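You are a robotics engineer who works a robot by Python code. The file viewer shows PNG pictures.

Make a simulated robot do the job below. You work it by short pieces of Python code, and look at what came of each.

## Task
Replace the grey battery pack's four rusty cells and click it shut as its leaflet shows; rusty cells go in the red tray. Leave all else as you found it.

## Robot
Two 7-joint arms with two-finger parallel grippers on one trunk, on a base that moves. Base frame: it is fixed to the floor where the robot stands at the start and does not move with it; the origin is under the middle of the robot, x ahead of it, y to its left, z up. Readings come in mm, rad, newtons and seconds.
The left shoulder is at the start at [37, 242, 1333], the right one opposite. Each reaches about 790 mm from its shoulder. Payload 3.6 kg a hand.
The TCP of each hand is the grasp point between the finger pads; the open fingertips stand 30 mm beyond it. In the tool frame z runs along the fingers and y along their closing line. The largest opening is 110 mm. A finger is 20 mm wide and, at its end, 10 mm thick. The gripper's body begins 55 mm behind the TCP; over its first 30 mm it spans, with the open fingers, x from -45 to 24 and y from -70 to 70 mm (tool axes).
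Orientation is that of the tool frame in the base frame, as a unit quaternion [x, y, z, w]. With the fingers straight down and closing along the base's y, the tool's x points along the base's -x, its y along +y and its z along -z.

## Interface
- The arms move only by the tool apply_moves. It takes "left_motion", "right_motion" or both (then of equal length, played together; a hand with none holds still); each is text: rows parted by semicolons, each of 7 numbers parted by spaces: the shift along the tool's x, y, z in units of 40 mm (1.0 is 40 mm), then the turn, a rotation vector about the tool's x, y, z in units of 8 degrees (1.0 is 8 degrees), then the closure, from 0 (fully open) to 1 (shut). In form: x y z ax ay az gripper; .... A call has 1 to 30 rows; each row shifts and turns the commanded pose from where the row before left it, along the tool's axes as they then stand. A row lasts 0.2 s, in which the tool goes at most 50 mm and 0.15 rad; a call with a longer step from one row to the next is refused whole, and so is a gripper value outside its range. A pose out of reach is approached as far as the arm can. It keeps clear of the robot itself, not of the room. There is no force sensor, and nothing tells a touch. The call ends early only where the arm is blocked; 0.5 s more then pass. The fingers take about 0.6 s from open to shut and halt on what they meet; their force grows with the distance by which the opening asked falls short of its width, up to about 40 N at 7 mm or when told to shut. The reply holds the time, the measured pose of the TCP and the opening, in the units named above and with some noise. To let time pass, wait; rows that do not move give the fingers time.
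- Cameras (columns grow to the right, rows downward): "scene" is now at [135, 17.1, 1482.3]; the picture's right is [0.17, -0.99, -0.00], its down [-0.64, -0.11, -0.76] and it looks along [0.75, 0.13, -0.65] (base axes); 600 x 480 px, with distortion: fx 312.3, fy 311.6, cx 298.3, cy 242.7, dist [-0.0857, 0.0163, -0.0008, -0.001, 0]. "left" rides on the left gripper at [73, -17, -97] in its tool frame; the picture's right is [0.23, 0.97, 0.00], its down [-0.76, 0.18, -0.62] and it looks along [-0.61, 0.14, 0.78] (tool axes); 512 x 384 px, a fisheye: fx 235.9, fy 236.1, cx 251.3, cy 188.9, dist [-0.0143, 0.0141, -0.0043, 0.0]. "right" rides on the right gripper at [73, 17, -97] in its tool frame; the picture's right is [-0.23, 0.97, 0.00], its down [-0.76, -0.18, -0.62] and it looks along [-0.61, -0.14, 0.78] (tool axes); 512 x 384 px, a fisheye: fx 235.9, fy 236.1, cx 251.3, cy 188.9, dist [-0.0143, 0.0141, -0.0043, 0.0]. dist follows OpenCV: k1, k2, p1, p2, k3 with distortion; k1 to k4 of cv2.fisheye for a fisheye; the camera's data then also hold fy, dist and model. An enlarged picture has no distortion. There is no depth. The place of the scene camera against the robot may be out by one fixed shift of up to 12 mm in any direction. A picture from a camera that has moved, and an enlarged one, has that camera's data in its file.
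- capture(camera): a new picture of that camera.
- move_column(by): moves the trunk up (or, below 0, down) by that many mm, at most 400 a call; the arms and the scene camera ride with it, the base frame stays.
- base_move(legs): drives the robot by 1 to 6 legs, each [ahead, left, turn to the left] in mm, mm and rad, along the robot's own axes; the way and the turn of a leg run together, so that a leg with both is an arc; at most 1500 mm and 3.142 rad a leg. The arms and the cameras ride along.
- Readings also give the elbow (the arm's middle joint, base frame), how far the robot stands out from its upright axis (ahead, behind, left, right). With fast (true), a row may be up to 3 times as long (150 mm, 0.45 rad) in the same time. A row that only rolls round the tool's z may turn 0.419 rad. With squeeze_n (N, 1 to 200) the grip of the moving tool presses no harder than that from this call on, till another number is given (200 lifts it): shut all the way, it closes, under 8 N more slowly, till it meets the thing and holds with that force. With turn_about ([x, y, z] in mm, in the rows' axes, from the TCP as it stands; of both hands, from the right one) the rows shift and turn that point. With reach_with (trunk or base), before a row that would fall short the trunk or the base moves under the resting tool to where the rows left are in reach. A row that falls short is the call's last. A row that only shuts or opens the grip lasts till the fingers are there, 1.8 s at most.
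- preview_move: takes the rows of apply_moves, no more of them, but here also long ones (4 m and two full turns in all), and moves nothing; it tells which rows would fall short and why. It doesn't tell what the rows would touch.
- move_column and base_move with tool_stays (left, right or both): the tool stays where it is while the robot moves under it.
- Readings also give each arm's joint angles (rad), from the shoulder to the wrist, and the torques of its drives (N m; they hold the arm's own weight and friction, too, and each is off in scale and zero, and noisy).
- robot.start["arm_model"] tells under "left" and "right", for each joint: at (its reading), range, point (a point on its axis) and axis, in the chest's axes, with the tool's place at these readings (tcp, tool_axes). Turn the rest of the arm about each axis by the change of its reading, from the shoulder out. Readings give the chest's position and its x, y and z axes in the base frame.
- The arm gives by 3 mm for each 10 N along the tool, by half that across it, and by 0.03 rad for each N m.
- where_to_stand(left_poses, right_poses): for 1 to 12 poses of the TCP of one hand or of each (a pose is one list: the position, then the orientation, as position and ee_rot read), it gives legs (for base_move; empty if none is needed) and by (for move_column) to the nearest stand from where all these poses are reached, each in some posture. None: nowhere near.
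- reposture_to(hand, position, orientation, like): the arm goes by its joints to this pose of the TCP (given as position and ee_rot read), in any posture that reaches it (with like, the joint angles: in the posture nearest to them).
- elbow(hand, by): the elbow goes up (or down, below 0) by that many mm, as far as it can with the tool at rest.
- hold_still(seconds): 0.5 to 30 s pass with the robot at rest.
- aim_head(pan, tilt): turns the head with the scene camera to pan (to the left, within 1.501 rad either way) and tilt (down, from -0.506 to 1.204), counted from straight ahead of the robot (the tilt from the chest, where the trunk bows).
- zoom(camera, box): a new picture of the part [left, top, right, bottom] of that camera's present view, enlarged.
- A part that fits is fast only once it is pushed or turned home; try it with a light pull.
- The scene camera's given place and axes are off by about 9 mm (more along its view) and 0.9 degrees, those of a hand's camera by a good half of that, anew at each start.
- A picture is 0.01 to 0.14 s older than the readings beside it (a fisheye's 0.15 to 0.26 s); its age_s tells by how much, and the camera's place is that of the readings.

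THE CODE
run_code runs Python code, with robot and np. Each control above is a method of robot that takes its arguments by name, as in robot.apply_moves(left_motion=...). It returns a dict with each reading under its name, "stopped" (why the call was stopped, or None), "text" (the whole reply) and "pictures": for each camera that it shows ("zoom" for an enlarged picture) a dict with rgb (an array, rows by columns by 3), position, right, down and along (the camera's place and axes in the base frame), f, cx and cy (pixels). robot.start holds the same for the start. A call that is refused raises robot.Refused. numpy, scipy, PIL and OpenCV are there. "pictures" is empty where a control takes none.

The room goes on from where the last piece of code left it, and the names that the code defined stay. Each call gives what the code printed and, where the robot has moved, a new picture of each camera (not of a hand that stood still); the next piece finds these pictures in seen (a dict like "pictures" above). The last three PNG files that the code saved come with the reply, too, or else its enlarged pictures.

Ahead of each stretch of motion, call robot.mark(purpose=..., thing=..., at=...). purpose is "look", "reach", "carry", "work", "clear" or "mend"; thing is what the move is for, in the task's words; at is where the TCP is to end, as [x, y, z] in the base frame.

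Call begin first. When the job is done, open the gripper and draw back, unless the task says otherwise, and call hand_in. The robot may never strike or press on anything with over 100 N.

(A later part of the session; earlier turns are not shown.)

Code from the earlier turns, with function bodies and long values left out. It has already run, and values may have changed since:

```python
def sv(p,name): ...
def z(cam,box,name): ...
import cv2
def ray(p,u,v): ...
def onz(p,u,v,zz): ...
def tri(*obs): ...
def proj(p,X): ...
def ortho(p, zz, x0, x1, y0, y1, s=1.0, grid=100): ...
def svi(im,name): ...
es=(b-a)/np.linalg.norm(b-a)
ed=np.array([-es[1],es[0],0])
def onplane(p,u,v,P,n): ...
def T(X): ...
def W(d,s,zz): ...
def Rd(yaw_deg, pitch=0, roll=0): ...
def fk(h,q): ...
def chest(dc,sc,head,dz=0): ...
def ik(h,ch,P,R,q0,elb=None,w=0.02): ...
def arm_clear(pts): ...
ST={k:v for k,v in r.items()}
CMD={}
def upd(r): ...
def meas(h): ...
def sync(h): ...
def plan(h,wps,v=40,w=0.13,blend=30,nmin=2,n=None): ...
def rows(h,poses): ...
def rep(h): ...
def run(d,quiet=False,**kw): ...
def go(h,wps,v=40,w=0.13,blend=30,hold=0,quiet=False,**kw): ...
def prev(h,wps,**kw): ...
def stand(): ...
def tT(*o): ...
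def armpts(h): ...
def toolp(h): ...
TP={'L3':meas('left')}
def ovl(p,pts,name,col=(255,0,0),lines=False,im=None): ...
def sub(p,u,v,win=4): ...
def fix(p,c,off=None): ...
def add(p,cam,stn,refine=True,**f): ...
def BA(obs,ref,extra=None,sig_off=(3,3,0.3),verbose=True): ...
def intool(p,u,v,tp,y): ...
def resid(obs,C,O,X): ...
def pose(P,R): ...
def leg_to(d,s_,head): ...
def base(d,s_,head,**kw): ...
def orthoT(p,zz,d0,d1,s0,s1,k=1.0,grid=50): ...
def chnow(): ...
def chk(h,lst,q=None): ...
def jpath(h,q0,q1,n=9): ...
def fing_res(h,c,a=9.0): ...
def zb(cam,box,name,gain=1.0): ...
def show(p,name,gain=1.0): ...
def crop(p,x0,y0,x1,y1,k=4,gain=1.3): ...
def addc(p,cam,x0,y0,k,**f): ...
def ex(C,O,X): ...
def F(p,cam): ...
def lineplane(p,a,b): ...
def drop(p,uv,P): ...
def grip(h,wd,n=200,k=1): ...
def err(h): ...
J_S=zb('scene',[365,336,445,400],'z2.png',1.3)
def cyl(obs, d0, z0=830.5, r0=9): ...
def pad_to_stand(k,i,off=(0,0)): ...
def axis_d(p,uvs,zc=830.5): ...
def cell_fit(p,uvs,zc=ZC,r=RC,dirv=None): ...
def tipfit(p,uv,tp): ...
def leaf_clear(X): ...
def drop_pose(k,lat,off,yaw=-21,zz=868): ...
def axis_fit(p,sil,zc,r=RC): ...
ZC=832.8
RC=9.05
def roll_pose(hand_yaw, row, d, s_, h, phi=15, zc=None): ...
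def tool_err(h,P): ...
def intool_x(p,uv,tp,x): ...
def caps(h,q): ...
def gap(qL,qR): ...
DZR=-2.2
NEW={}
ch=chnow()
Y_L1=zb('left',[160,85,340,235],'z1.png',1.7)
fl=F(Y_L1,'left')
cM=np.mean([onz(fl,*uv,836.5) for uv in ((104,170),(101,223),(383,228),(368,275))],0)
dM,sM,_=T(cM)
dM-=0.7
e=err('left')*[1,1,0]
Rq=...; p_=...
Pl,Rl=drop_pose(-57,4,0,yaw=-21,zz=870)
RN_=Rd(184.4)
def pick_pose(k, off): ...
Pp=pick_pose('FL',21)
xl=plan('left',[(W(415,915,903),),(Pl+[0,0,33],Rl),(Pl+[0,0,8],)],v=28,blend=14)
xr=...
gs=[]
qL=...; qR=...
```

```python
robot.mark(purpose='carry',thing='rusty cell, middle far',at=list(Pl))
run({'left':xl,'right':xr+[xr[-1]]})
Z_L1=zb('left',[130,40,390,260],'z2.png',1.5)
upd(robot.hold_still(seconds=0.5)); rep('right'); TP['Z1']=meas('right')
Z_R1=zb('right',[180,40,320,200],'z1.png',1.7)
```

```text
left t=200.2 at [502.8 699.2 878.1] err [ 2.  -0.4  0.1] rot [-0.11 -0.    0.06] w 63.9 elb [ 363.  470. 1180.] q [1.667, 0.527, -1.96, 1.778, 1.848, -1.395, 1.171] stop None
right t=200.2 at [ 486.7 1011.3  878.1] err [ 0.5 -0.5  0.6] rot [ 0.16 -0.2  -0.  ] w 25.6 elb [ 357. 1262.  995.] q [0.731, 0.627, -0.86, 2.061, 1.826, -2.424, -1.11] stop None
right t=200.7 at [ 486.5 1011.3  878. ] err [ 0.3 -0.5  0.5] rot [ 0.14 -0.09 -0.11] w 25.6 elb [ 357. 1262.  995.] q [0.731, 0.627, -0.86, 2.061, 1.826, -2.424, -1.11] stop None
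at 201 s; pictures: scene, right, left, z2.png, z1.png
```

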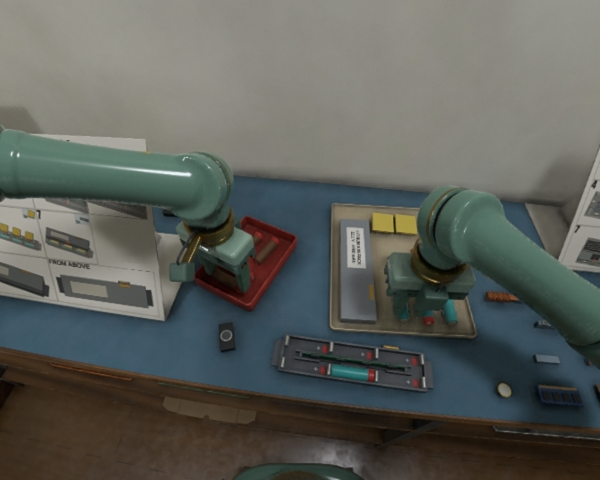

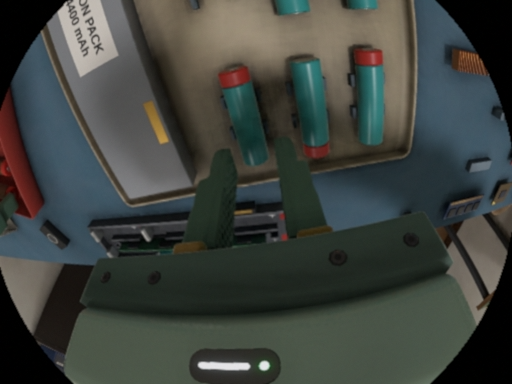

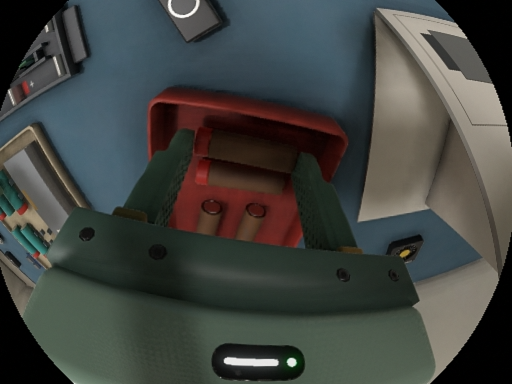

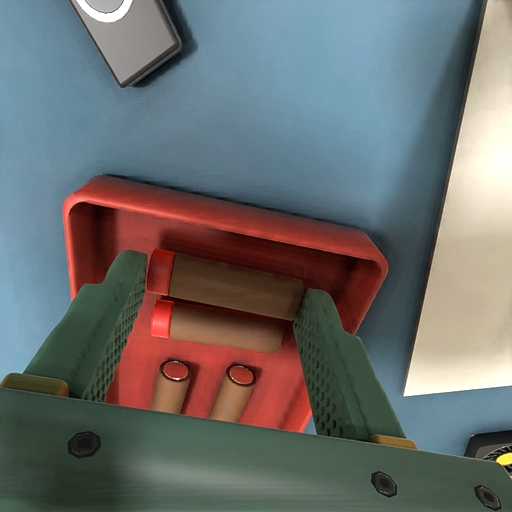

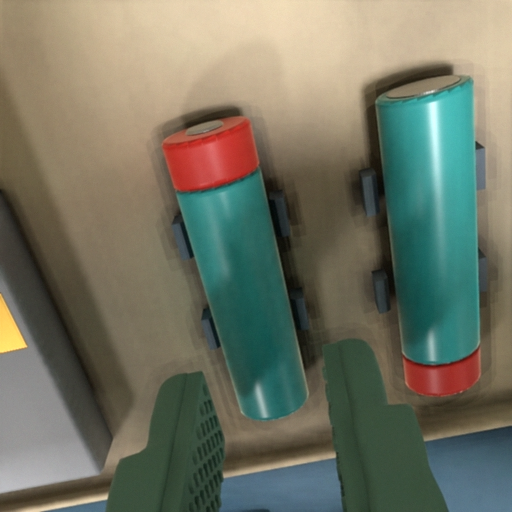

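```python
ZV=831.7   # cell axis on the tray, as the right camera reads it
def tray_cell(p,sil,cap,tp):
    f_=F(p,'right'); c,dv,res=axis_fit(f_,sil,ZV)      # dv runs from the camera side forward
    e0=onz(f_,*cap,ZV+RC); cc=c+dv*((e0-c)@dv+23.5); yaw=np.degrees(np.arctan2(-dv@es,dv@ed))%360
    print('centre',T(cc).round(1),'yaw',round(yaw,2),res,'in tool',(tp[1].T@(cc-tp[0])).round(1)); return cc,dv,yaw
cc,dv,yaw=tray_cell(Z_R1,[((177,195),(239,408)),((260,170),(308,395))],(222,188),TP['Z1'])
print('minus end',(onz(F(Z_R1,'right'),276,420,ZV+RC-0.5)-cc)@dv)
Pp=cc*[1,1,0]+dv*21+[0,0,863.8]
xl=plan('left',[(Pl+[0,0,0.3]-err('left')*[1,1,0],)],v=4); xl+=[xl[-1]]
robot.mark(purpose='reach',thing='new cell 1',at=list(Pp))
xr=plan('right',[(Pp-err('right')*[1,1,0]*0.5,Rd(yaw),25)],v=5)
run({'left':xl,'right':xr+[xr[-1]]})
print(tool_err('right',Pp))
```

```text
centre [ 505.9 1007.9  831.7] yaw 184.17 [ 0.19  0.11 -0.19 -0.11] in tool [19.5 -1.9 46.3]
minus end 31.48383954039725
left t=202.2 at [498.6 700.  870.2] err [-0.2  0.1 -0.1] rot [-0.11 -0.    0.06] w 63.9 elb [ 364.  469. 1178.] q [1.649, 0.524, -1.965, 1.775, 1.826, -1.382, 1.176] stop None
right t=202.2 at [ 485.1 1010.5  864.9] err [0.3 0.9 1.1] rot [ 0.14 -0.09  0.12] w 25.6 elb [ 348. 1257.  986.] q [0.689, 0.609, -0.85, 2.042, 1.761, -2.4, -1.154] stop None
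[ 0.12  1.14 -1.1 ]
at 202 s; pictures: scene, right, left
```

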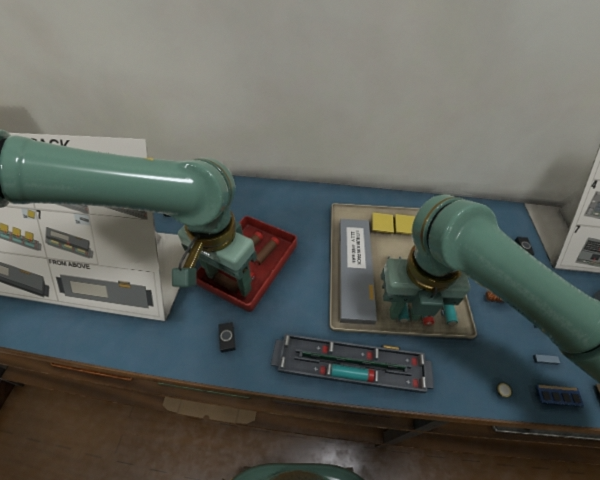

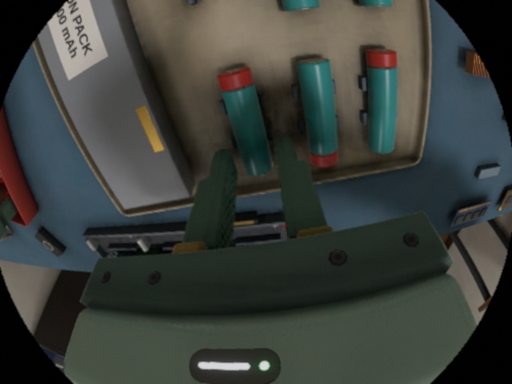

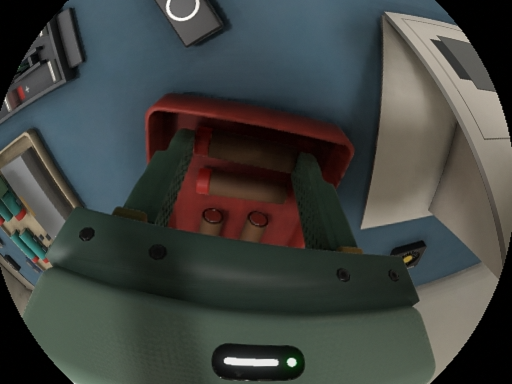

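```python
robot.mark(purpose='reach',thing='new cell 1',at=list(Pp))
pl,Rq,g=CMD['left']; pr,Rr_,g=CMD['right']
te=meas('right')[0]-Pp
run({'left':[(pl,Rq,71.)]*3+plan('left',[(pl+[0,0,0],)],n=1)[:0],'right':[(pr-te,Rr_,25.)]*3},squeeze_n=200)
print(tool_err('right',Pp))
grip('right',0,25); GH=meas('right')[0][2]-864.3; print('h',GH)
SLOT={'LF':(410.6,854.5),'LN':(376.5,854.5),'MF':(410.6,928),'RF':(410.6,1001.5),'RN':(376.5,1001.5)}
d1,s1=SLOT['LF']
robot.mark(purpose='carry',thing='new cell 1',at=list(W(d1,s1-21,863)))
d0,s0,_=T(CMD['right'][0])
xr=plan('right',[(W(d0,s0,890),),(W(d1+8,s1-10,892),Rd(92)),(W(d1,s1-21,884),Rd(90)),(W(d1,s1-21,881),)],v=26,w=0.13,blend=10)
xl=plan('left',[(pl+[0,0,35],),(W(470,690,915),Rd(-21),76)],v=14,blend=10)
qL=np.array(ST['left_joint angles']);qR=np.array(ST['right_joint angles']);gs=[]
for i in range(0,len(xr)+1,3):
    a=xl[min(i,len(xl)-1)];b=xr[min(i,len(xr)-1)];qL=ik('left',ch,a[0],a[1],qL)[0];qR=ik('right',ch,b[0],b[1],qR)[0];gs.append(round(gap(qL,qR)))
print(gs,'leaf',round(min(leaf_clear(a)-ra for a,ra in caps('left',qL))))
if min(gs)>15:
    run({'left':xl,'right':xr+[xr[-1]]})
    upd(robot.hold_still(seconds=0.5)); rep('right'); TP['A1']=meas('right')
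    AA_R1=zb('right',[175,30,335,210],'z1.png',1.8)
```

```text
left t=202.9 at [498.  700.1 870.7] err [-0.8  0.1  0.4] rot [-0.11 -0.    0.06] w 70.9 elb [ 366.  472. 1178.] q [1.651, 0.524, -1.965, 1.778, 1.826, -1.384, 1.178] stop None
right t=202.9 at [ 484.6 1007.9  863.4] err [-0.  -0.6  0.7] rot [ 0.14 -0.09  0.12] w 25.6 elb [ 351. 1256.  986.] q [0.691, 0.604, -0.853, 2.039, 1.756, -2.398, -1.152] stop None
[-0.24 -1.5   0.4 ]
right t=203.9 at [ 484.5 1008.4  863.5] err [-0.1 -0.1  0.8] rot [-0.2  -0.16 -0.13] w 17.1 elb [ 350. 1258.  985.] q [0.691, 0.606, -0.855, 2.04, 1.758, -2.4, -1.15] stop None
h -0.7999999999999545
[167, 143, 120, 87, 54, 33] leaf 33
left t=207.8 at [470.4 690.1 915.4] err [0.4 0.1 0.4] rot [-0.11 -0.    0.06] w 76.2 elb [ 350.  450. 1206.] q [1.763, 0.614, -1.967, 1.962, 1.89, -1.442, 1.264] stop None
right t=207.8 at [410.9 834.4 883.1] err [0.3 0.9 2.1] rot [0.   0.41 0.23] w 17.1 elb [ 427. 1119. 1025.] q [1.07, 0.202, -1.381, 1.908, 1.801, -2.25, 0.948] stop None
right t=208.3 at [410.9 834.5 883.2] err [0.3 1.  2.2] rot [0.   0.41 0.23] w 17.1 elb [ 427. 1119. 1025.] q [1.07, 0.204, -1.379, 1.908, 1.801, -2.25, 0.948] stop None
at 208 s; pictures: scene, right, left, z1.png
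```

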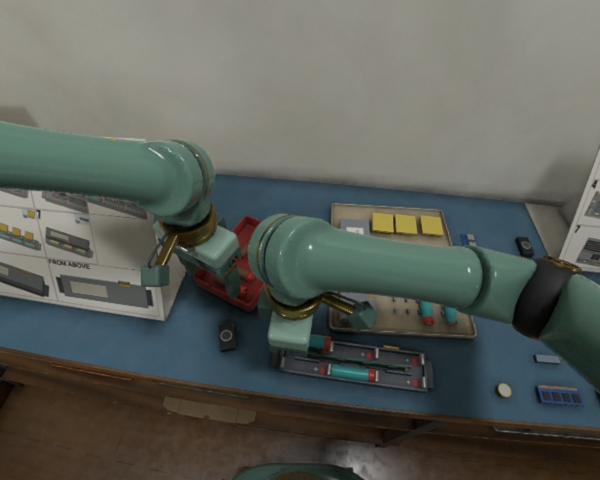

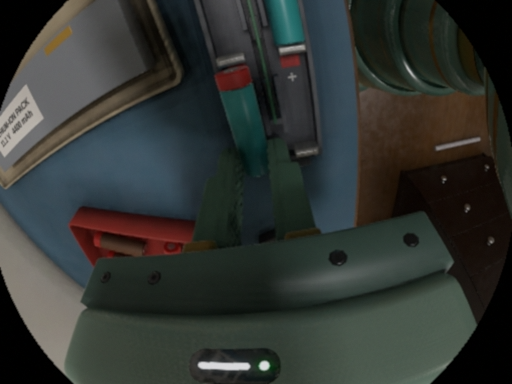

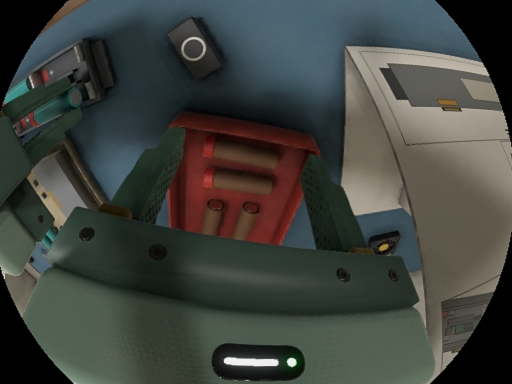

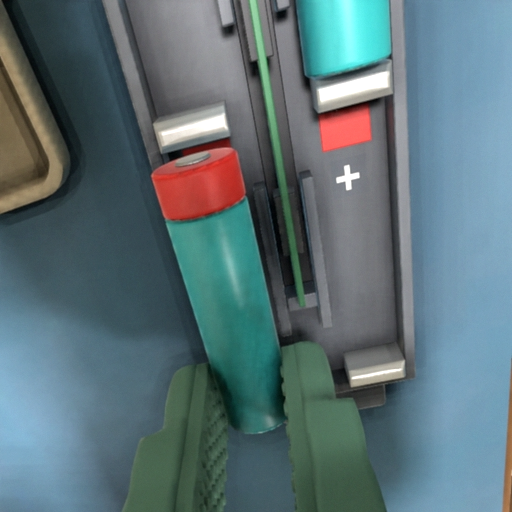

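```python
def held(p,tp,sil,cap,h,plus_cam=True):
    f_=F(p,'right'); zc=tp[0][2]-30-h+DZR
    c,dv,res=axis_fit(f_,sil,zc); e0=onz(f_,*cap,zc+RC); cc=c+dv*((e0-c)@dv+23.3)
    print('held centre',T(cc).round(1),'dir',np.degrees(np.arctan2(dv@ed,-dv@es)).round(2),res,'in tool',(tp[1].T@(cc-tp[0])).round(1)); return cc,dv
cc,dv=held(AA_R1,TP['A1'],[((166,220),(207,358)),((247,197),(281,345))],(211,216),GH)
f_=F(AA_R1,'right')
print('ridges',[T(onz(f_,*uv,835.6)).round(1) for uv in ((160,141),(228,124),(316,97),(391,80),(349,377),(405,366))])
print('board',[T(onz(f_,*uv,839.4)).round(1) for uv in ((254,2),(302,305))])
print('walls',[T(onz(f_,*uv,830.7)).round(1) for uv in ((103,5),(152,165),(403,5),(414,376))])
print('MN',cell_fit(f_,[(296,2,1),(305,70,1),(390,2,-1),(391,50,-1)],ZC+DZR,RC),T(onz(f_,349,73,839.2)))
```

```text
held centre [410.6 857.  851.8] dir -0.74 [ 0.16 -0.27 -0.18  0.28] in tool [22.6  0.2 31.3]
ridges [array([419.1, 892.4, 835.6]), array([403.4, 892.2, 835.6]), array([383.6, 892.8, 835.6]), array([367.6, 892.3, 835.6]), array([383.7, 822.1, 835.6]), array([367.4, 822.1, 835.6])]
board [array([393.5, 911.1, 839.4]), array([393.9, 848.7, 839.4])]
walls [array([423.7, 917.6, 830.7]), array([423.3, 887.5, 830.7]), array([363.4, 904.1, 830.7]), array([363.8, 815. , 830.7])]
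MN [[909.38 375.78]
 [897.72 375.7 ]
 [905.13 375.23]
 [897.11 375.47]] [376.73 895.79 839.2 ]
at 208 s; pictures: none, as the robot has not moved
```

```python
Pt=W(411.2,832.8,863.3); Rt=Rd(89.1)
def descend(h,Pt,Rt,zs,vs,g=None):
    for zz,v in zip(zs,vs):
        e=err(h)*[1,1,0]; Pq=Pt.copy();Pq[2]=zz
        Rm=meas(h)[1]@CMD[h][1].T
        go(h,[(Pq-e*0.7,Rt,g)],v=v,hold=1)
descend('right',Pt,Rt,(873,860.5),(4,3))
print(ST['right_joint torques'])
upd(robot.hold_still(seconds=0.5)); rep('right'); TP['A2']=meas('right')
AA_R2=zb('right',[175,30,335,210],'z1.png',1.8)
AA_S2=zb('scene',[268,320,443,410],'z2.png',1.4)
```

```text
right t=209.3 at [411.1 831.4 875.4] err [ 0.2 -0.7  2.4] rot [-0.26 -0.38  0.3 ] w 17.1 elb [ 426. 1118. 1021.] q [1.059, 0.194, -1.391, 1.888, 1.773, -2.243, 0.955] stop None
right t=210.8 at [410.  833.7 862.2] err [-1.1  0.4  1.7] rot [-0.1  -0.35  0.3 ] w 17.1 elb [ 420. 1119. 1014.] q [1.028, 0.197, -1.391, 1.874, 1.723, -2.224, 0.922] stop None
[12.71, -2.74, 2.77, 2.28, 0.34, -0.08, -0.09]
right t=211.3 at [409.9 833.7 862.2] err [-1.2  0.4  1.7] rot [-0.1  -0.35  0.3 ] w 17.1 elb [ 421. 1120. 1015.] q [1.028, 0.197, -1.391, 1.874, 1.724, -2.224, 0.922] stop None
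at 211 s; pictures: scene, right, z1.png, z2.png
```

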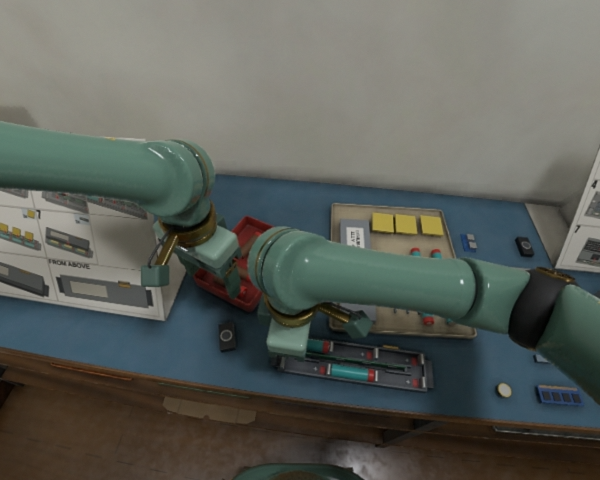

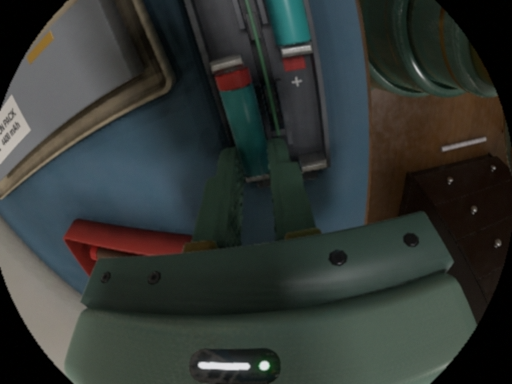

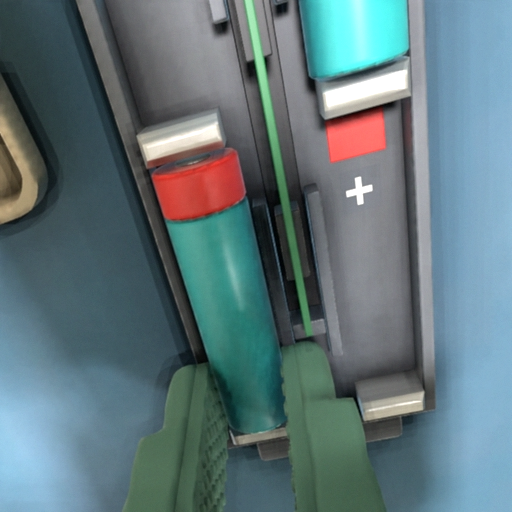

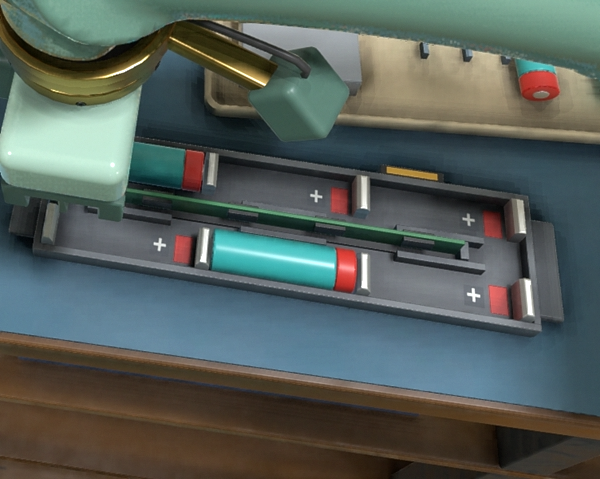

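```python
robot.mark(purpose='work',thing='new cell 1',at=list(W(410,833.7,862)))
p_,Rq,g=CMD['right']
go('right',[(p_+[0,0,-4.5],)],v=2.5,hold=1); print(ST['right_joint torques']); zseat=meas('right')[0][2]
upd(robot.hold_still(seconds=0.5)); AA_R3=zb('right',[175,30,335,210],'z1.png',1.8)
go('right',[(p_+[0,0,zseat-862.2+3],)],v=2.5,hold=1); print(ST['right_joint torques'])
upd(robot.hold_still(seconds=0.5)); AA_R4=zb('right',[175,30,335,210],'z2.png',1.8)
AA_S3=zb('scene',[268,320,443,410],'z3.png',1.4)
```

```text
right t=212.2 at [409.8 833.7 861.9] err [-1.3  0.4  5.9] rot [ 0.06 -0.32  0.3 ] w 17.1 elb [ 420. 1120. 1012.] q [1.025, 0.199, -1.389, 1.874, 1.716, -2.218, 0.913] stop None
[9.65, -0.48, 0.01, -0.06, 0.06, -0.28, -0.05]
right t=214.0 at [410.3 834.  864.8] err [-0.8  0.7  1.6] rot [-0.1  -0.35  0.14] w 17.1 elb [ 421. 1116. 1012.] q [1.035, 0.199, -1.395, 1.878, 1.731, -2.222, 0.925] stop None
[12.86, -2.1, 3.46, 2.27, -0.03, -0.17, -0.09]
at 215 s; pictures: scene, z1.png, z2.png, z3.png
```

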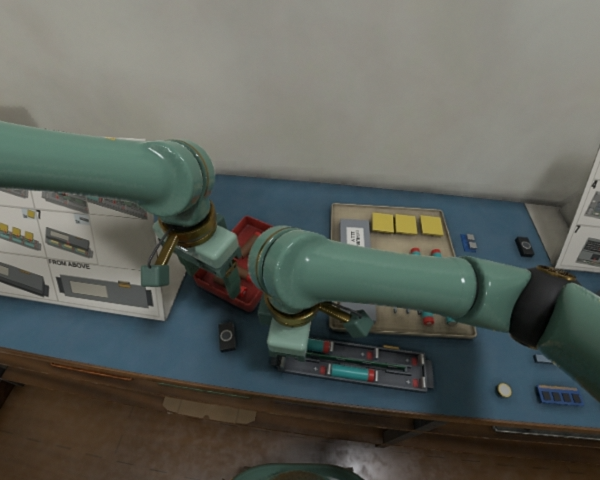

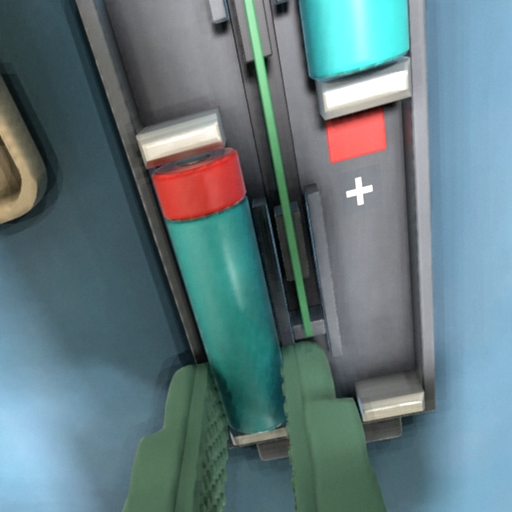

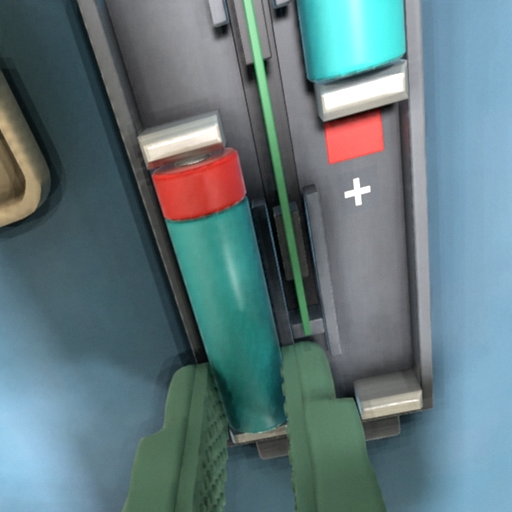

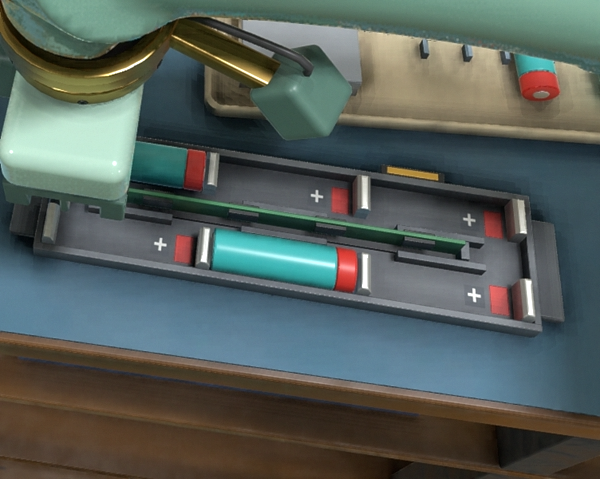

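```python
p_,Rq,g=CMD['right']; pc=p_*[1,1,0]+W(0.7,-0.4,0)
go('right',[(pc+[0,0,873],),(pc+[0,0,860.5],)],v=5,blend=1,hold=1)
grip('right',23,200,2)
top=pc+W(0,21.5,0)
go('right',[(pc+[0,0,875],None,22),(top+[0,0,876],None,0),(top+[0,0,872],None,0)],v=8,blend=3,hold=2)
go('right',[(top+[0,0,862],)],v=3,hold=2); print(ST['right_joint torques'])
upd(robot.hold_still(seconds=0.5)); rep('right')
```

```text
right t=216.0 at [411.7 833.2 863.3] err [-0.1  0.3  2.8] rot [ 0.06 -0.32  0.14] w 17.2 elb [ 422. 1121. 1012.] q [1.035, 0.197, -1.396, 1.871, 1.724, -2.213, 0.915] stop None
right t=216.8 at [413.3 831.9 862.1] err [ 1.5 -0.9  1.6] rot [-0.16 -0.03  0.14] w 23.7 elb [ 414. 1118. 1007.] q [1.019, 0.195, -1.381, 1.866, 1.724, -2.227, 0.911] stop None
right t=218.8 at [411.8 855.2 873.3] err [0.  0.8 1.3] rot [-0.03  0.16  0.14] w 0.0 elb [ 425. 1138. 1022.] q [1.051, 0.267, -1.388, 1.953, 1.773, -2.231, 0.939] stop None
right t=220.3 at [412.  855.3 871.3] err [0.2 0.9 9.3] rot [ 0.03 -0.16  0.21] w 0.0 elb [ 425. 1142. 1018.] q [1.045, 0.265, -1.386, 1.946, 1.761, -2.225, 0.929] stop None
[6.92, -0.39, -1.48, -1.03, -0.06, 0.3, -0.13]
right t=220.8 at [411.9 855.1 871.3] err [0.2 0.8 9.3] rot [ 0.03 -0.16  0.21] w 0.0 elb [ 425. 1142. 1018.] q [1.045, 0.265, -1.386, 1.946, 1.761, -2.225, 0.93] stop None
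at 221 s; pictures: scene, right
```

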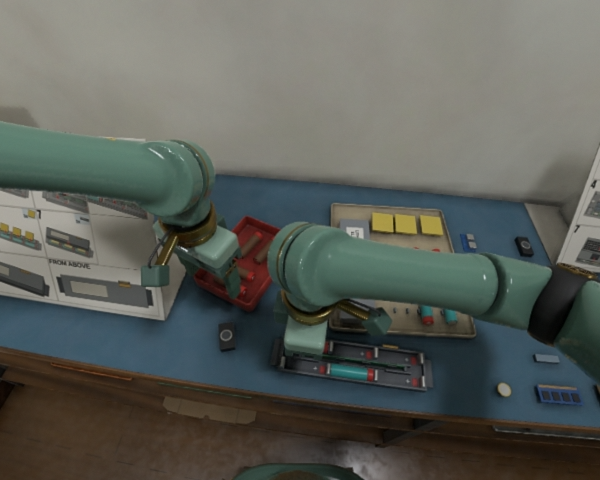

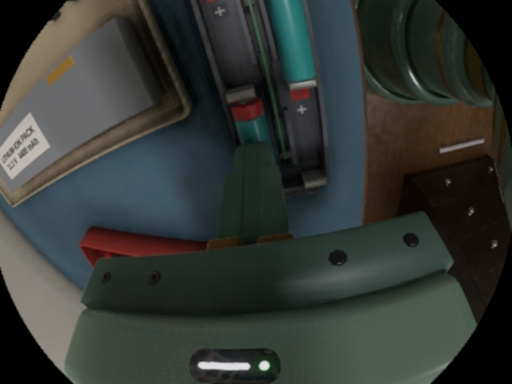

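```python
pe=W(410.8,832.8,0)
go('right',[(top+[0,0,875],None,0),(pe+[0,0,875],None,22.5),(pe+[0,0,868],None,22.5)],v=8,blend=3,hold=1)
go('right',[(pe+[0,0,861]-err('right')*[1,1,0]*0.7,None,22.5)],v=4,hold=1)
grip('right',0,25)
upd(robot.hold_still(seconds=0.5)); AB_R1=zb('right',[175,30,335,210],'z1.png',1.8); m0=meas('right')[0]
AB_S1=zb('scene',[268,320,443,410],'a.png',1.4)
p_,Rq,g=CMD['right']
go('right',[(p_*[1,1,0]+[0,0,m0[2]+1.8],)],v=2,hold=1)
upd(robot.hold_still(seconds=0.5)); AB_R2=zb('right',[175,30,335,210],'z2.png',1.8); print(T(meas('right')[0]-m0))
AB_S2=zb('scene',[268,320,443,410],'a.png',1.4)
def blend(a,b,name,g=1.6):
    ga=cv2.cvtColor(a['rgb'],cv2.COLOR_RGB2GRAY);gb=cv2.cvtColor(b['rgb'],cv2.COLOR_RGB2GRAY); svi(np.clip(np.dstack([ga,gb,gb])*g,0,255).astype('uint8'),name)
blend(AB_R1,AB_R2,'z1.png',2);blend(AB_S1,AB_S2,'z3.png');show(AB_R2,'z2.png',1.8)
```

```text
right t=222.5 at [410.9 832.8 869. ] err [ 0.1 -0.   1. ] rot [-0.25  0.03  0.14] w 22.7 elb [ 424. 1119. 1014.] q [1.045, 0.195, -1.389, 1.881, 1.758, -2.234, 0.937] stop None
right t=223.4 at [410.8 832.8 863.2] err [0.  0.  2.2] rot [-0.19  0.13  0.14] w 23.0 elb [ 419. 1120. 1013.] q [1.028, 0.199, -1.389, 1.874, 1.73, -2.22, 0.918] stop None
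right t=224.4 at [411.  832.7 863.1] err [ 0.3 -0.1  2.1] rot [ 0.03 -0.16  0.21] w 17.1 elb [ 419. 1120. 1013.] q [1.028, 0.197, -1.389, 1.874, 1.726, -2.222, 0.92] stop None
right t=226.0 at [411.7 832.5 866.4] err [ 0.9 -0.3  1.5] rot [-0.16 -0.03  0.14] w 17.1 elb [ 420. 1118. 1015.] q [1.038, 0.197, -1.391, 1.878, 1.74, -2.224, 0.927] stop None
[ 0.73 -0.46  3.3 ]
at 227 s; pictures: scene, right, z1.png, z3.png, z2.png
```

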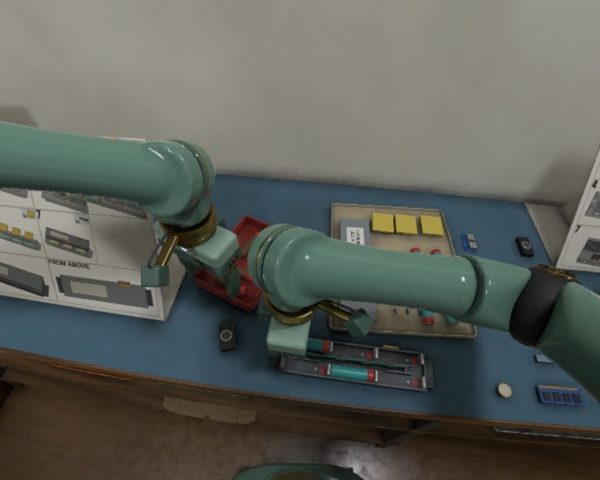

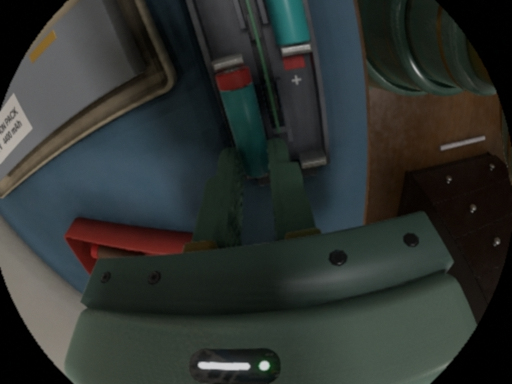

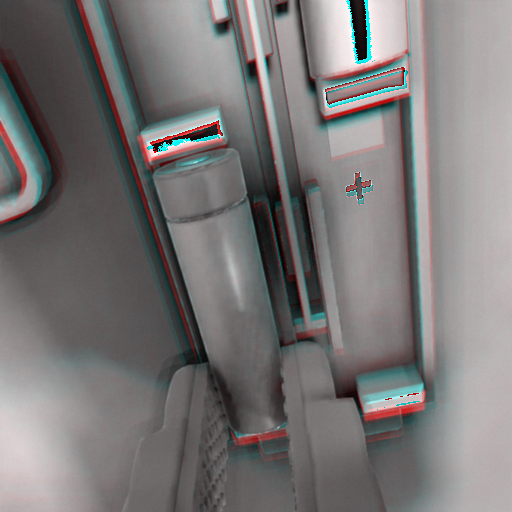

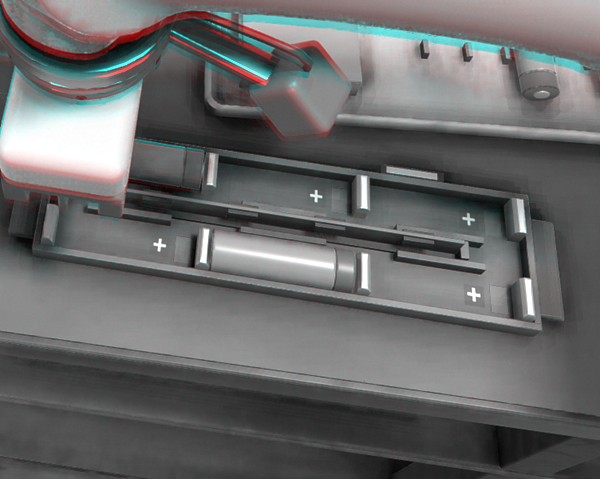

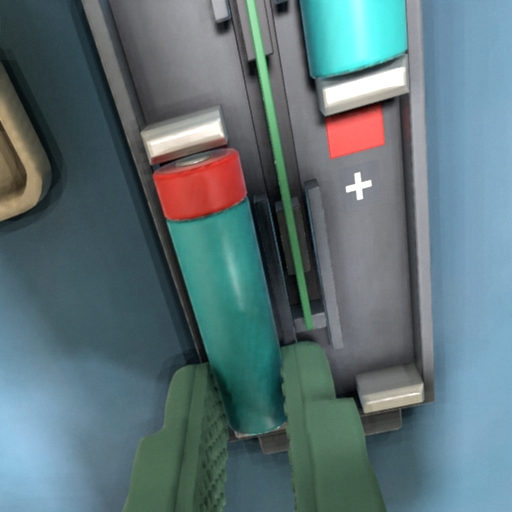

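```python
p_,Rq,g=CMD['right']
go('right',[(p_*[1,1,0]+[0,0,860.3],)],v=3,hold=1)
robot.mark(purpose='clear',thing='new cell 1',at=list(p_+[0,0,25]))
grip('right',22.5,200,2)
FLc=W(505.9,1007.9,0)
CELLS={'FR':FLc+W(6.3,84.1,0),'BL':FLc+W(92.4,35.3,0),'BR':FLc+W(94.2,77.1,0)}
RN_=Rd(184.2)
def fetch(P,R_,name,lift=890):
    robot.mark(purpose='reach',thing=name,at=list(P))
    d0,s0,_=T(CMD['right'][0]); P0=P*[1,1,0]
    go('right',[(W(d0,s0,lift),None,23),(P0+[0,0,lift],R_,26),(P0+[0,0,863.2],None,26)],v=32,blend=12,hold=2)
    upd(robot.hold_still(seconds=0.5)); TP['F']=meas('right')
    return zb('right',[180,40,320,200],'z1.png',1.7)
Pp=CELLS['FR']-RN_[:,0]*21
AC_R1=fetch(Pp,RN_,'new cell 2')
AC_S=zb('scene',[268,320,443,410],'z2.png',1.4)
```

```text
right t=227.4 at [409.9 833.3 863.5] err [-0.8  0.5  3.2] rot [-0.06 -0.09  0.14] w 17.1 elb [ 421. 1119. 1011.] q [1.03, 0.197, -1.391, 1.873, 1.726, -2.218, 0.918] stop None
right t=228.4 at [411.3 832.3 861.9] err [ 0.6 -0.5  1.6] rot [-0.06 -0.09  0.14] w 22.7 elb [ 421. 1119. 1011.] q [1.028, 0.197, -1.391, 1.869, 1.723, -2.217, 0.915] stop None
right t=232.2 at [ 491.9 1094.4  864.9] err [0.7 0.9 1.7] rot [-0.11 -0.03  0.31] w 25.5 elb [ 317. 1317. 1008.] q [0.567, 0.826, -0.681, 2.086, 1.742, -2.255, -1.415] stop None
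at 233 s; pictures: scene, right, z1.png, z2.png
```

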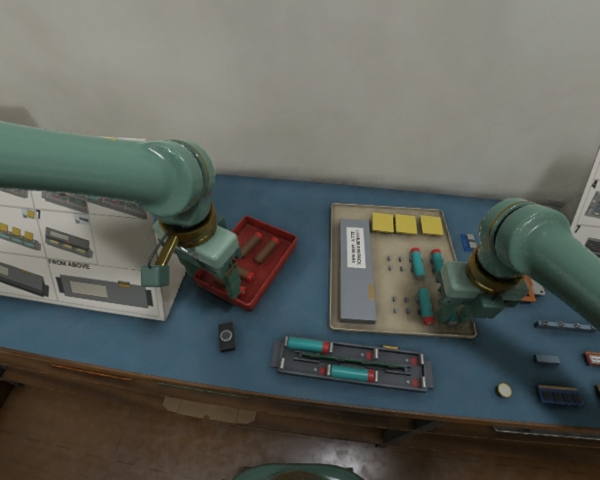

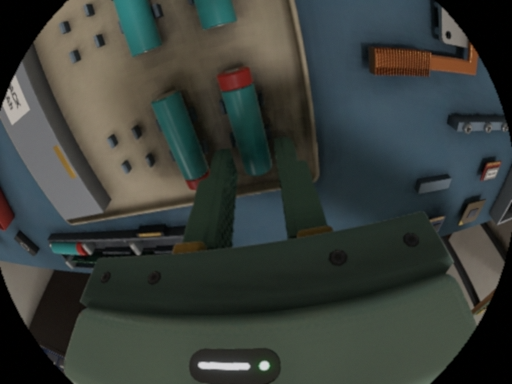

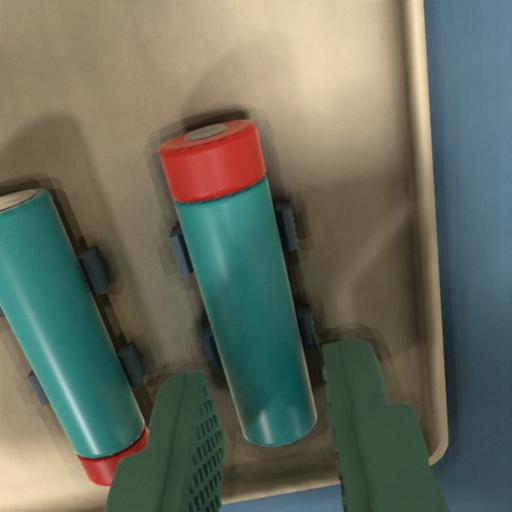

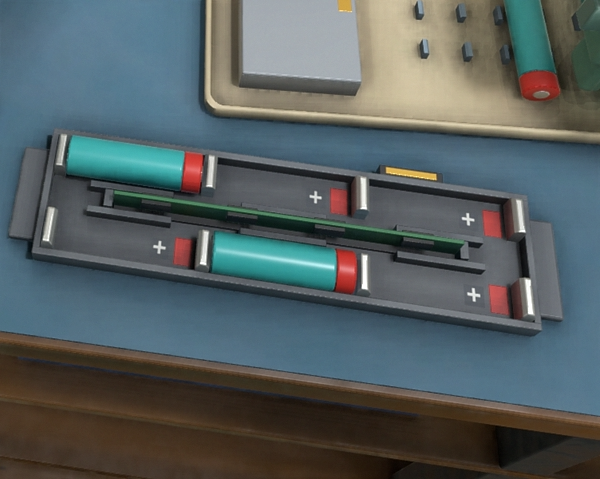

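```python
cc,dv,yaw=tray_cell(AC_R1,[((176,205),(244,436)),((267,178),(317,420))],(224,196),TP['F'])
def take(cc,dv,off,ztcp=863.8):
    global GH
    Pq=cc*[1,1,0]+dv*off+[0,0,ztcp]; te=meas('right')[0]-Pq; pr,Rr_,g=CMD['right']
    run({'right':[(pr-te*[0.6,0.6,1],Rr_,23.),(pr-te*[0.6,0.6,1],Rr_,0.)]},squeeze_n=25)
    GH=meas('right')[0][2]-864.3; print('h',round(GH,1),tool_err('right',Pq))
take(cc,dv,21)
def bring(P,R_,name,lift=890):
    robot.mark(purpose='carry',thing=name,at=list(P))
    d0,s0,_=T(CMD['right'][0]); P0=P*[1,1,0]
    go('right',[(W(d0,s0,lift),),(P0+[0,0,lift],R_),(P0+[0,0,879],)],v=27,blend=10,hold=1)
    upd(robot.hold_still(seconds=0.5)); TP['B']=meas('right'); rep('right')
if ST['right_gripper_width']>16.5:
    bring(W(375.8,832,863),Rd(89.6),'new cell 2')
    AD_R1=zb('right',[175,30,335,210],'z1.png',1.8)
```

```text
centre [ 511.9 1090.4  831.7] yaw 184.26 [ 0.26  0.21 -0.26 -0.2 ] in tool [20.6 -2.1 33.2]
right t=234.0 at [ 491.7 1092.1  863.4] err [ 0.8 -0.1  1.3] rot [-0.25  0.06  0.31] w 17.0 elb [ 319. 1317. 1009.] q [0.571, 0.82, -0.688, 2.082, 1.74, -2.257, -1.41] stop None
h -0.9 [0.73 0.24 0.4 ]
right t=237.6 at [374.8 833.5 880.9] err [-1.   1.5  1.9] rot [-0.25  0.03  0.06] w 0.2 elb [ 427. 1114. 1022.] q [1.073, 0.182, -1.452, 1.984, 1.805, -2.258, 1.087] stop None
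right t=238.1 at [374.8 833.4 881. ] err [-1.   1.4  2. ] rot [-0.06 -0.09  0.12] w 0.2 elb [ 428. 1113. 1022.] q [1.072, 0.183, -1.452, 1.986, 1.803, -2.258, 1.086] stop None
at 238 s; pictures: scene, right, z1.png
```

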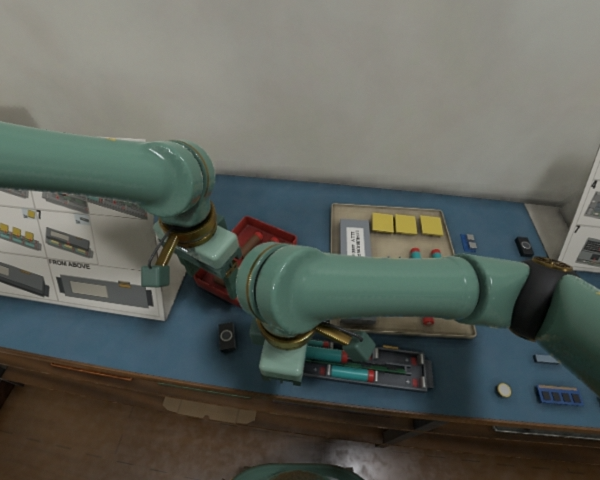

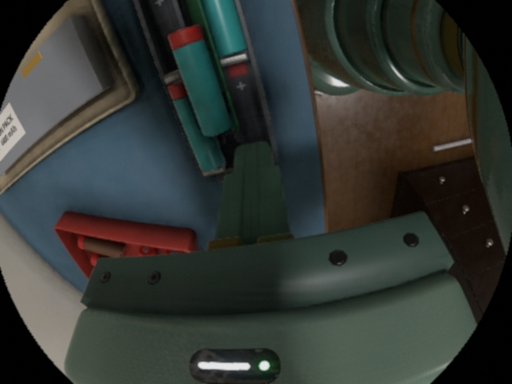

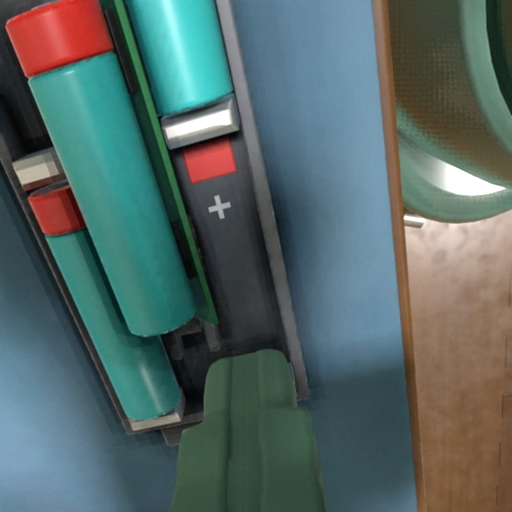

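```python
AD_R2=zb('right',[150,10,290,170],'z1.png',1.7)
AD_S=zb('scene',[300,330,440,410],'z2.png',1.5)
f_=F(AD_R1,'right')
for zc in (844,847,850):
    c,dv,res=axis_fit(f_,[((28,80),(128,330)),((116,55),(196,310))],zc); e0=onz(f_,74,63,zc+RC); cc=c+dv*((e0-c)@dv+23.3)
    print(zc,T(cc).round(1),np.degrees(np.arctan2(dv@ed,-dv@es)).round(2),res,'minus end',((onz(f_,163,335,zc+RC-.5)-cc)@dv).round(1))
print('LF',cell_fit(f_,[(46,238,1),(127,415,1),(180,395,-1)],ZC+DZR,RC),'MN',cell_fit(f_,[(127,2,1),(160,110,1),(215,2,-1),(232,88,-1)],ZC+DZR,RC),T(onz(f_,196,112,839.2)))
print('wall',[T(onz(f_,*uv,830.7)).round(1) for uv in ((231,3),(311,398),(131,436))])
```

```text
844 [394.6 884.1 844. ] -0.28 [ 0.22  0.13 -0.22 -0.13] minus end 31.4
847 [393.8 884.  847. ] -0.28 [ 0.43  0.34 -0.43 -0.34] minus end 30.1
850 [393. 884. 850.] -0.28 [ 0.64  0.55 -0.64 -0.55] minus end 28.7
LF [[875.98 409.98]
 [820.07 409.37]
 [823.23 409.85]] MN [[914.8  373.6 ]
 [895.56 373.1 ]
 [910.63 374.33]
 [895.76 374.52]] [373.65 893.96 839.2 ]
wall [array([362.1, 909.7, 830.7]), array([361.1, 812.8, 830.7]), array([420.8, 812.1, 830.7])]
at 238 s; pictures: z1.png, z2.png
```

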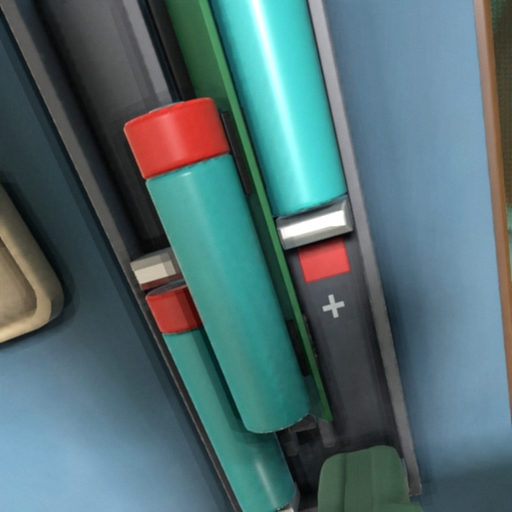

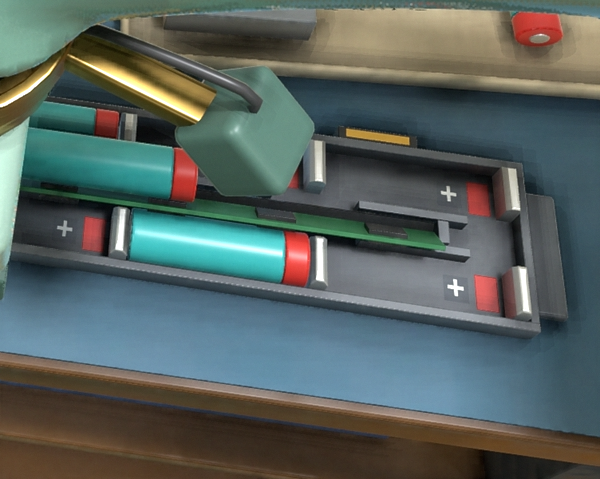

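```python
fr=F(AD_R2,'right');fs=F(AD_S,'scene')
o,n=lineplane(fs,(30,192),(445,248))
print('board top',[T(onplane(fr,*uv,o,n)) for uv in ((207,0),(331,419))])
for zz in (834,837,839.4): print(zz,T(onz(fr,207,0,zz)),T(onz(fr,331,419,zz)),T(onz(fs,445,248,zz)))
AD_S2=zb('scene',[365,345,435,401],'z1.png',1.7)
AD_R3=zb('right',[200,105,260,165],'z2.png',2.2)
svi(crop(J_S,120,150,380,320,3,1.6),'z3.png')
```

```text
board top [array([382.92, 929.73, 836.34]), array([382.78, 844.28, 832.16])]
834 [383.29 930.16 834.  ] [382.5  845.05 834.  ] [ 384.91 1008.09  834.  ]
837 [382.81 929.61 837.  ] [382.03 846.31 837.  ] [ 383.99 1007.22  837.  ]
839.4 [382.43 929.17 839.4 ] [381.66 847.31 839.4 ] [ 383.25 1006.52  839.4 ]
at 238 s; pictures: z1.png, z2.png, z3.png
```

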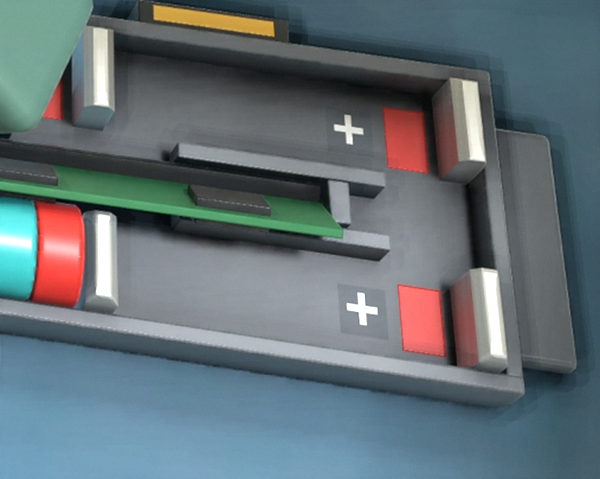

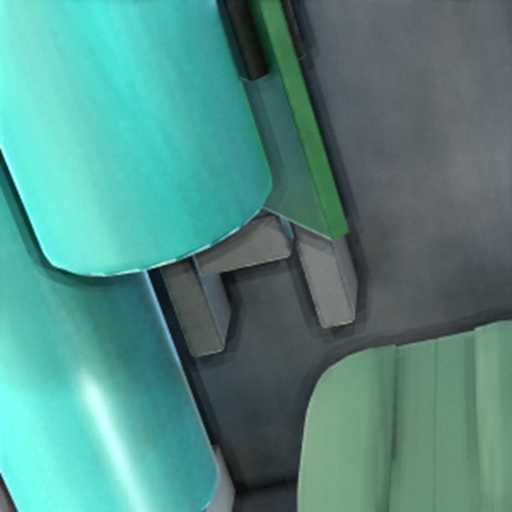

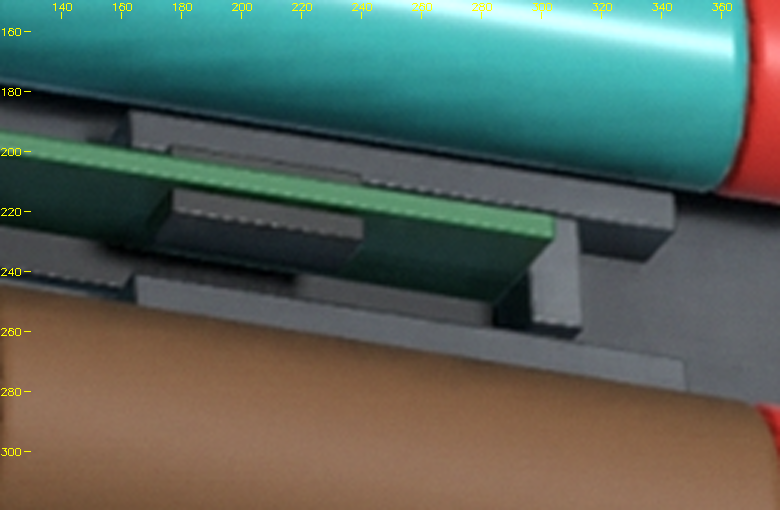

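```python
robot.mark(purpose='mend',thing='new cell 2, lying on the pack',at=list(W(395.3,884,879)))
d0,s0,_=T(CMD['right'][0])
wps=[(W(d0,s0+2,895),None,10),(W(394,883,898),Rd(175),76),(W(395,883.5,888),Rd(179.7),76)]
prev('right',wps,v=20,blend=6)
go('right',wps,v=20,blend=6,hold=1,squeeze_n=200)
upd(robot.hold_still(seconds=0.5)); rep('right'); TP['E1']=meas('right')
AE_R1=zb('right',[165,75,345,225],'z1.png',1.8)
AE_R2=zb('right',[300,60,440,200],'z2.png',1.8)
```

```text
14 every row is in reach
right t=241.3 at [394.7 884.1 888.9] err [-0.3  0.6  0.9] rot [0. 0. 0.] w 76.1 elb [ 411. 1165. 1005.] q [0.976, 0.333, -1.302, 2.107, 1.878, -2.416, -0.499] stop None
right t=241.8 at [394.6 883.9 888.9] err [-0.4  0.4  0.9] rot [ 0.11  0.02 -0.11] w 76.1 elb [ 412. 1163. 1006.] q [0.976, 0.333, -1.302, 2.107, 1.878, -2.416, -0.496] stop None
at 242 s; pictures: scene, right, z1.png, z2.png
```

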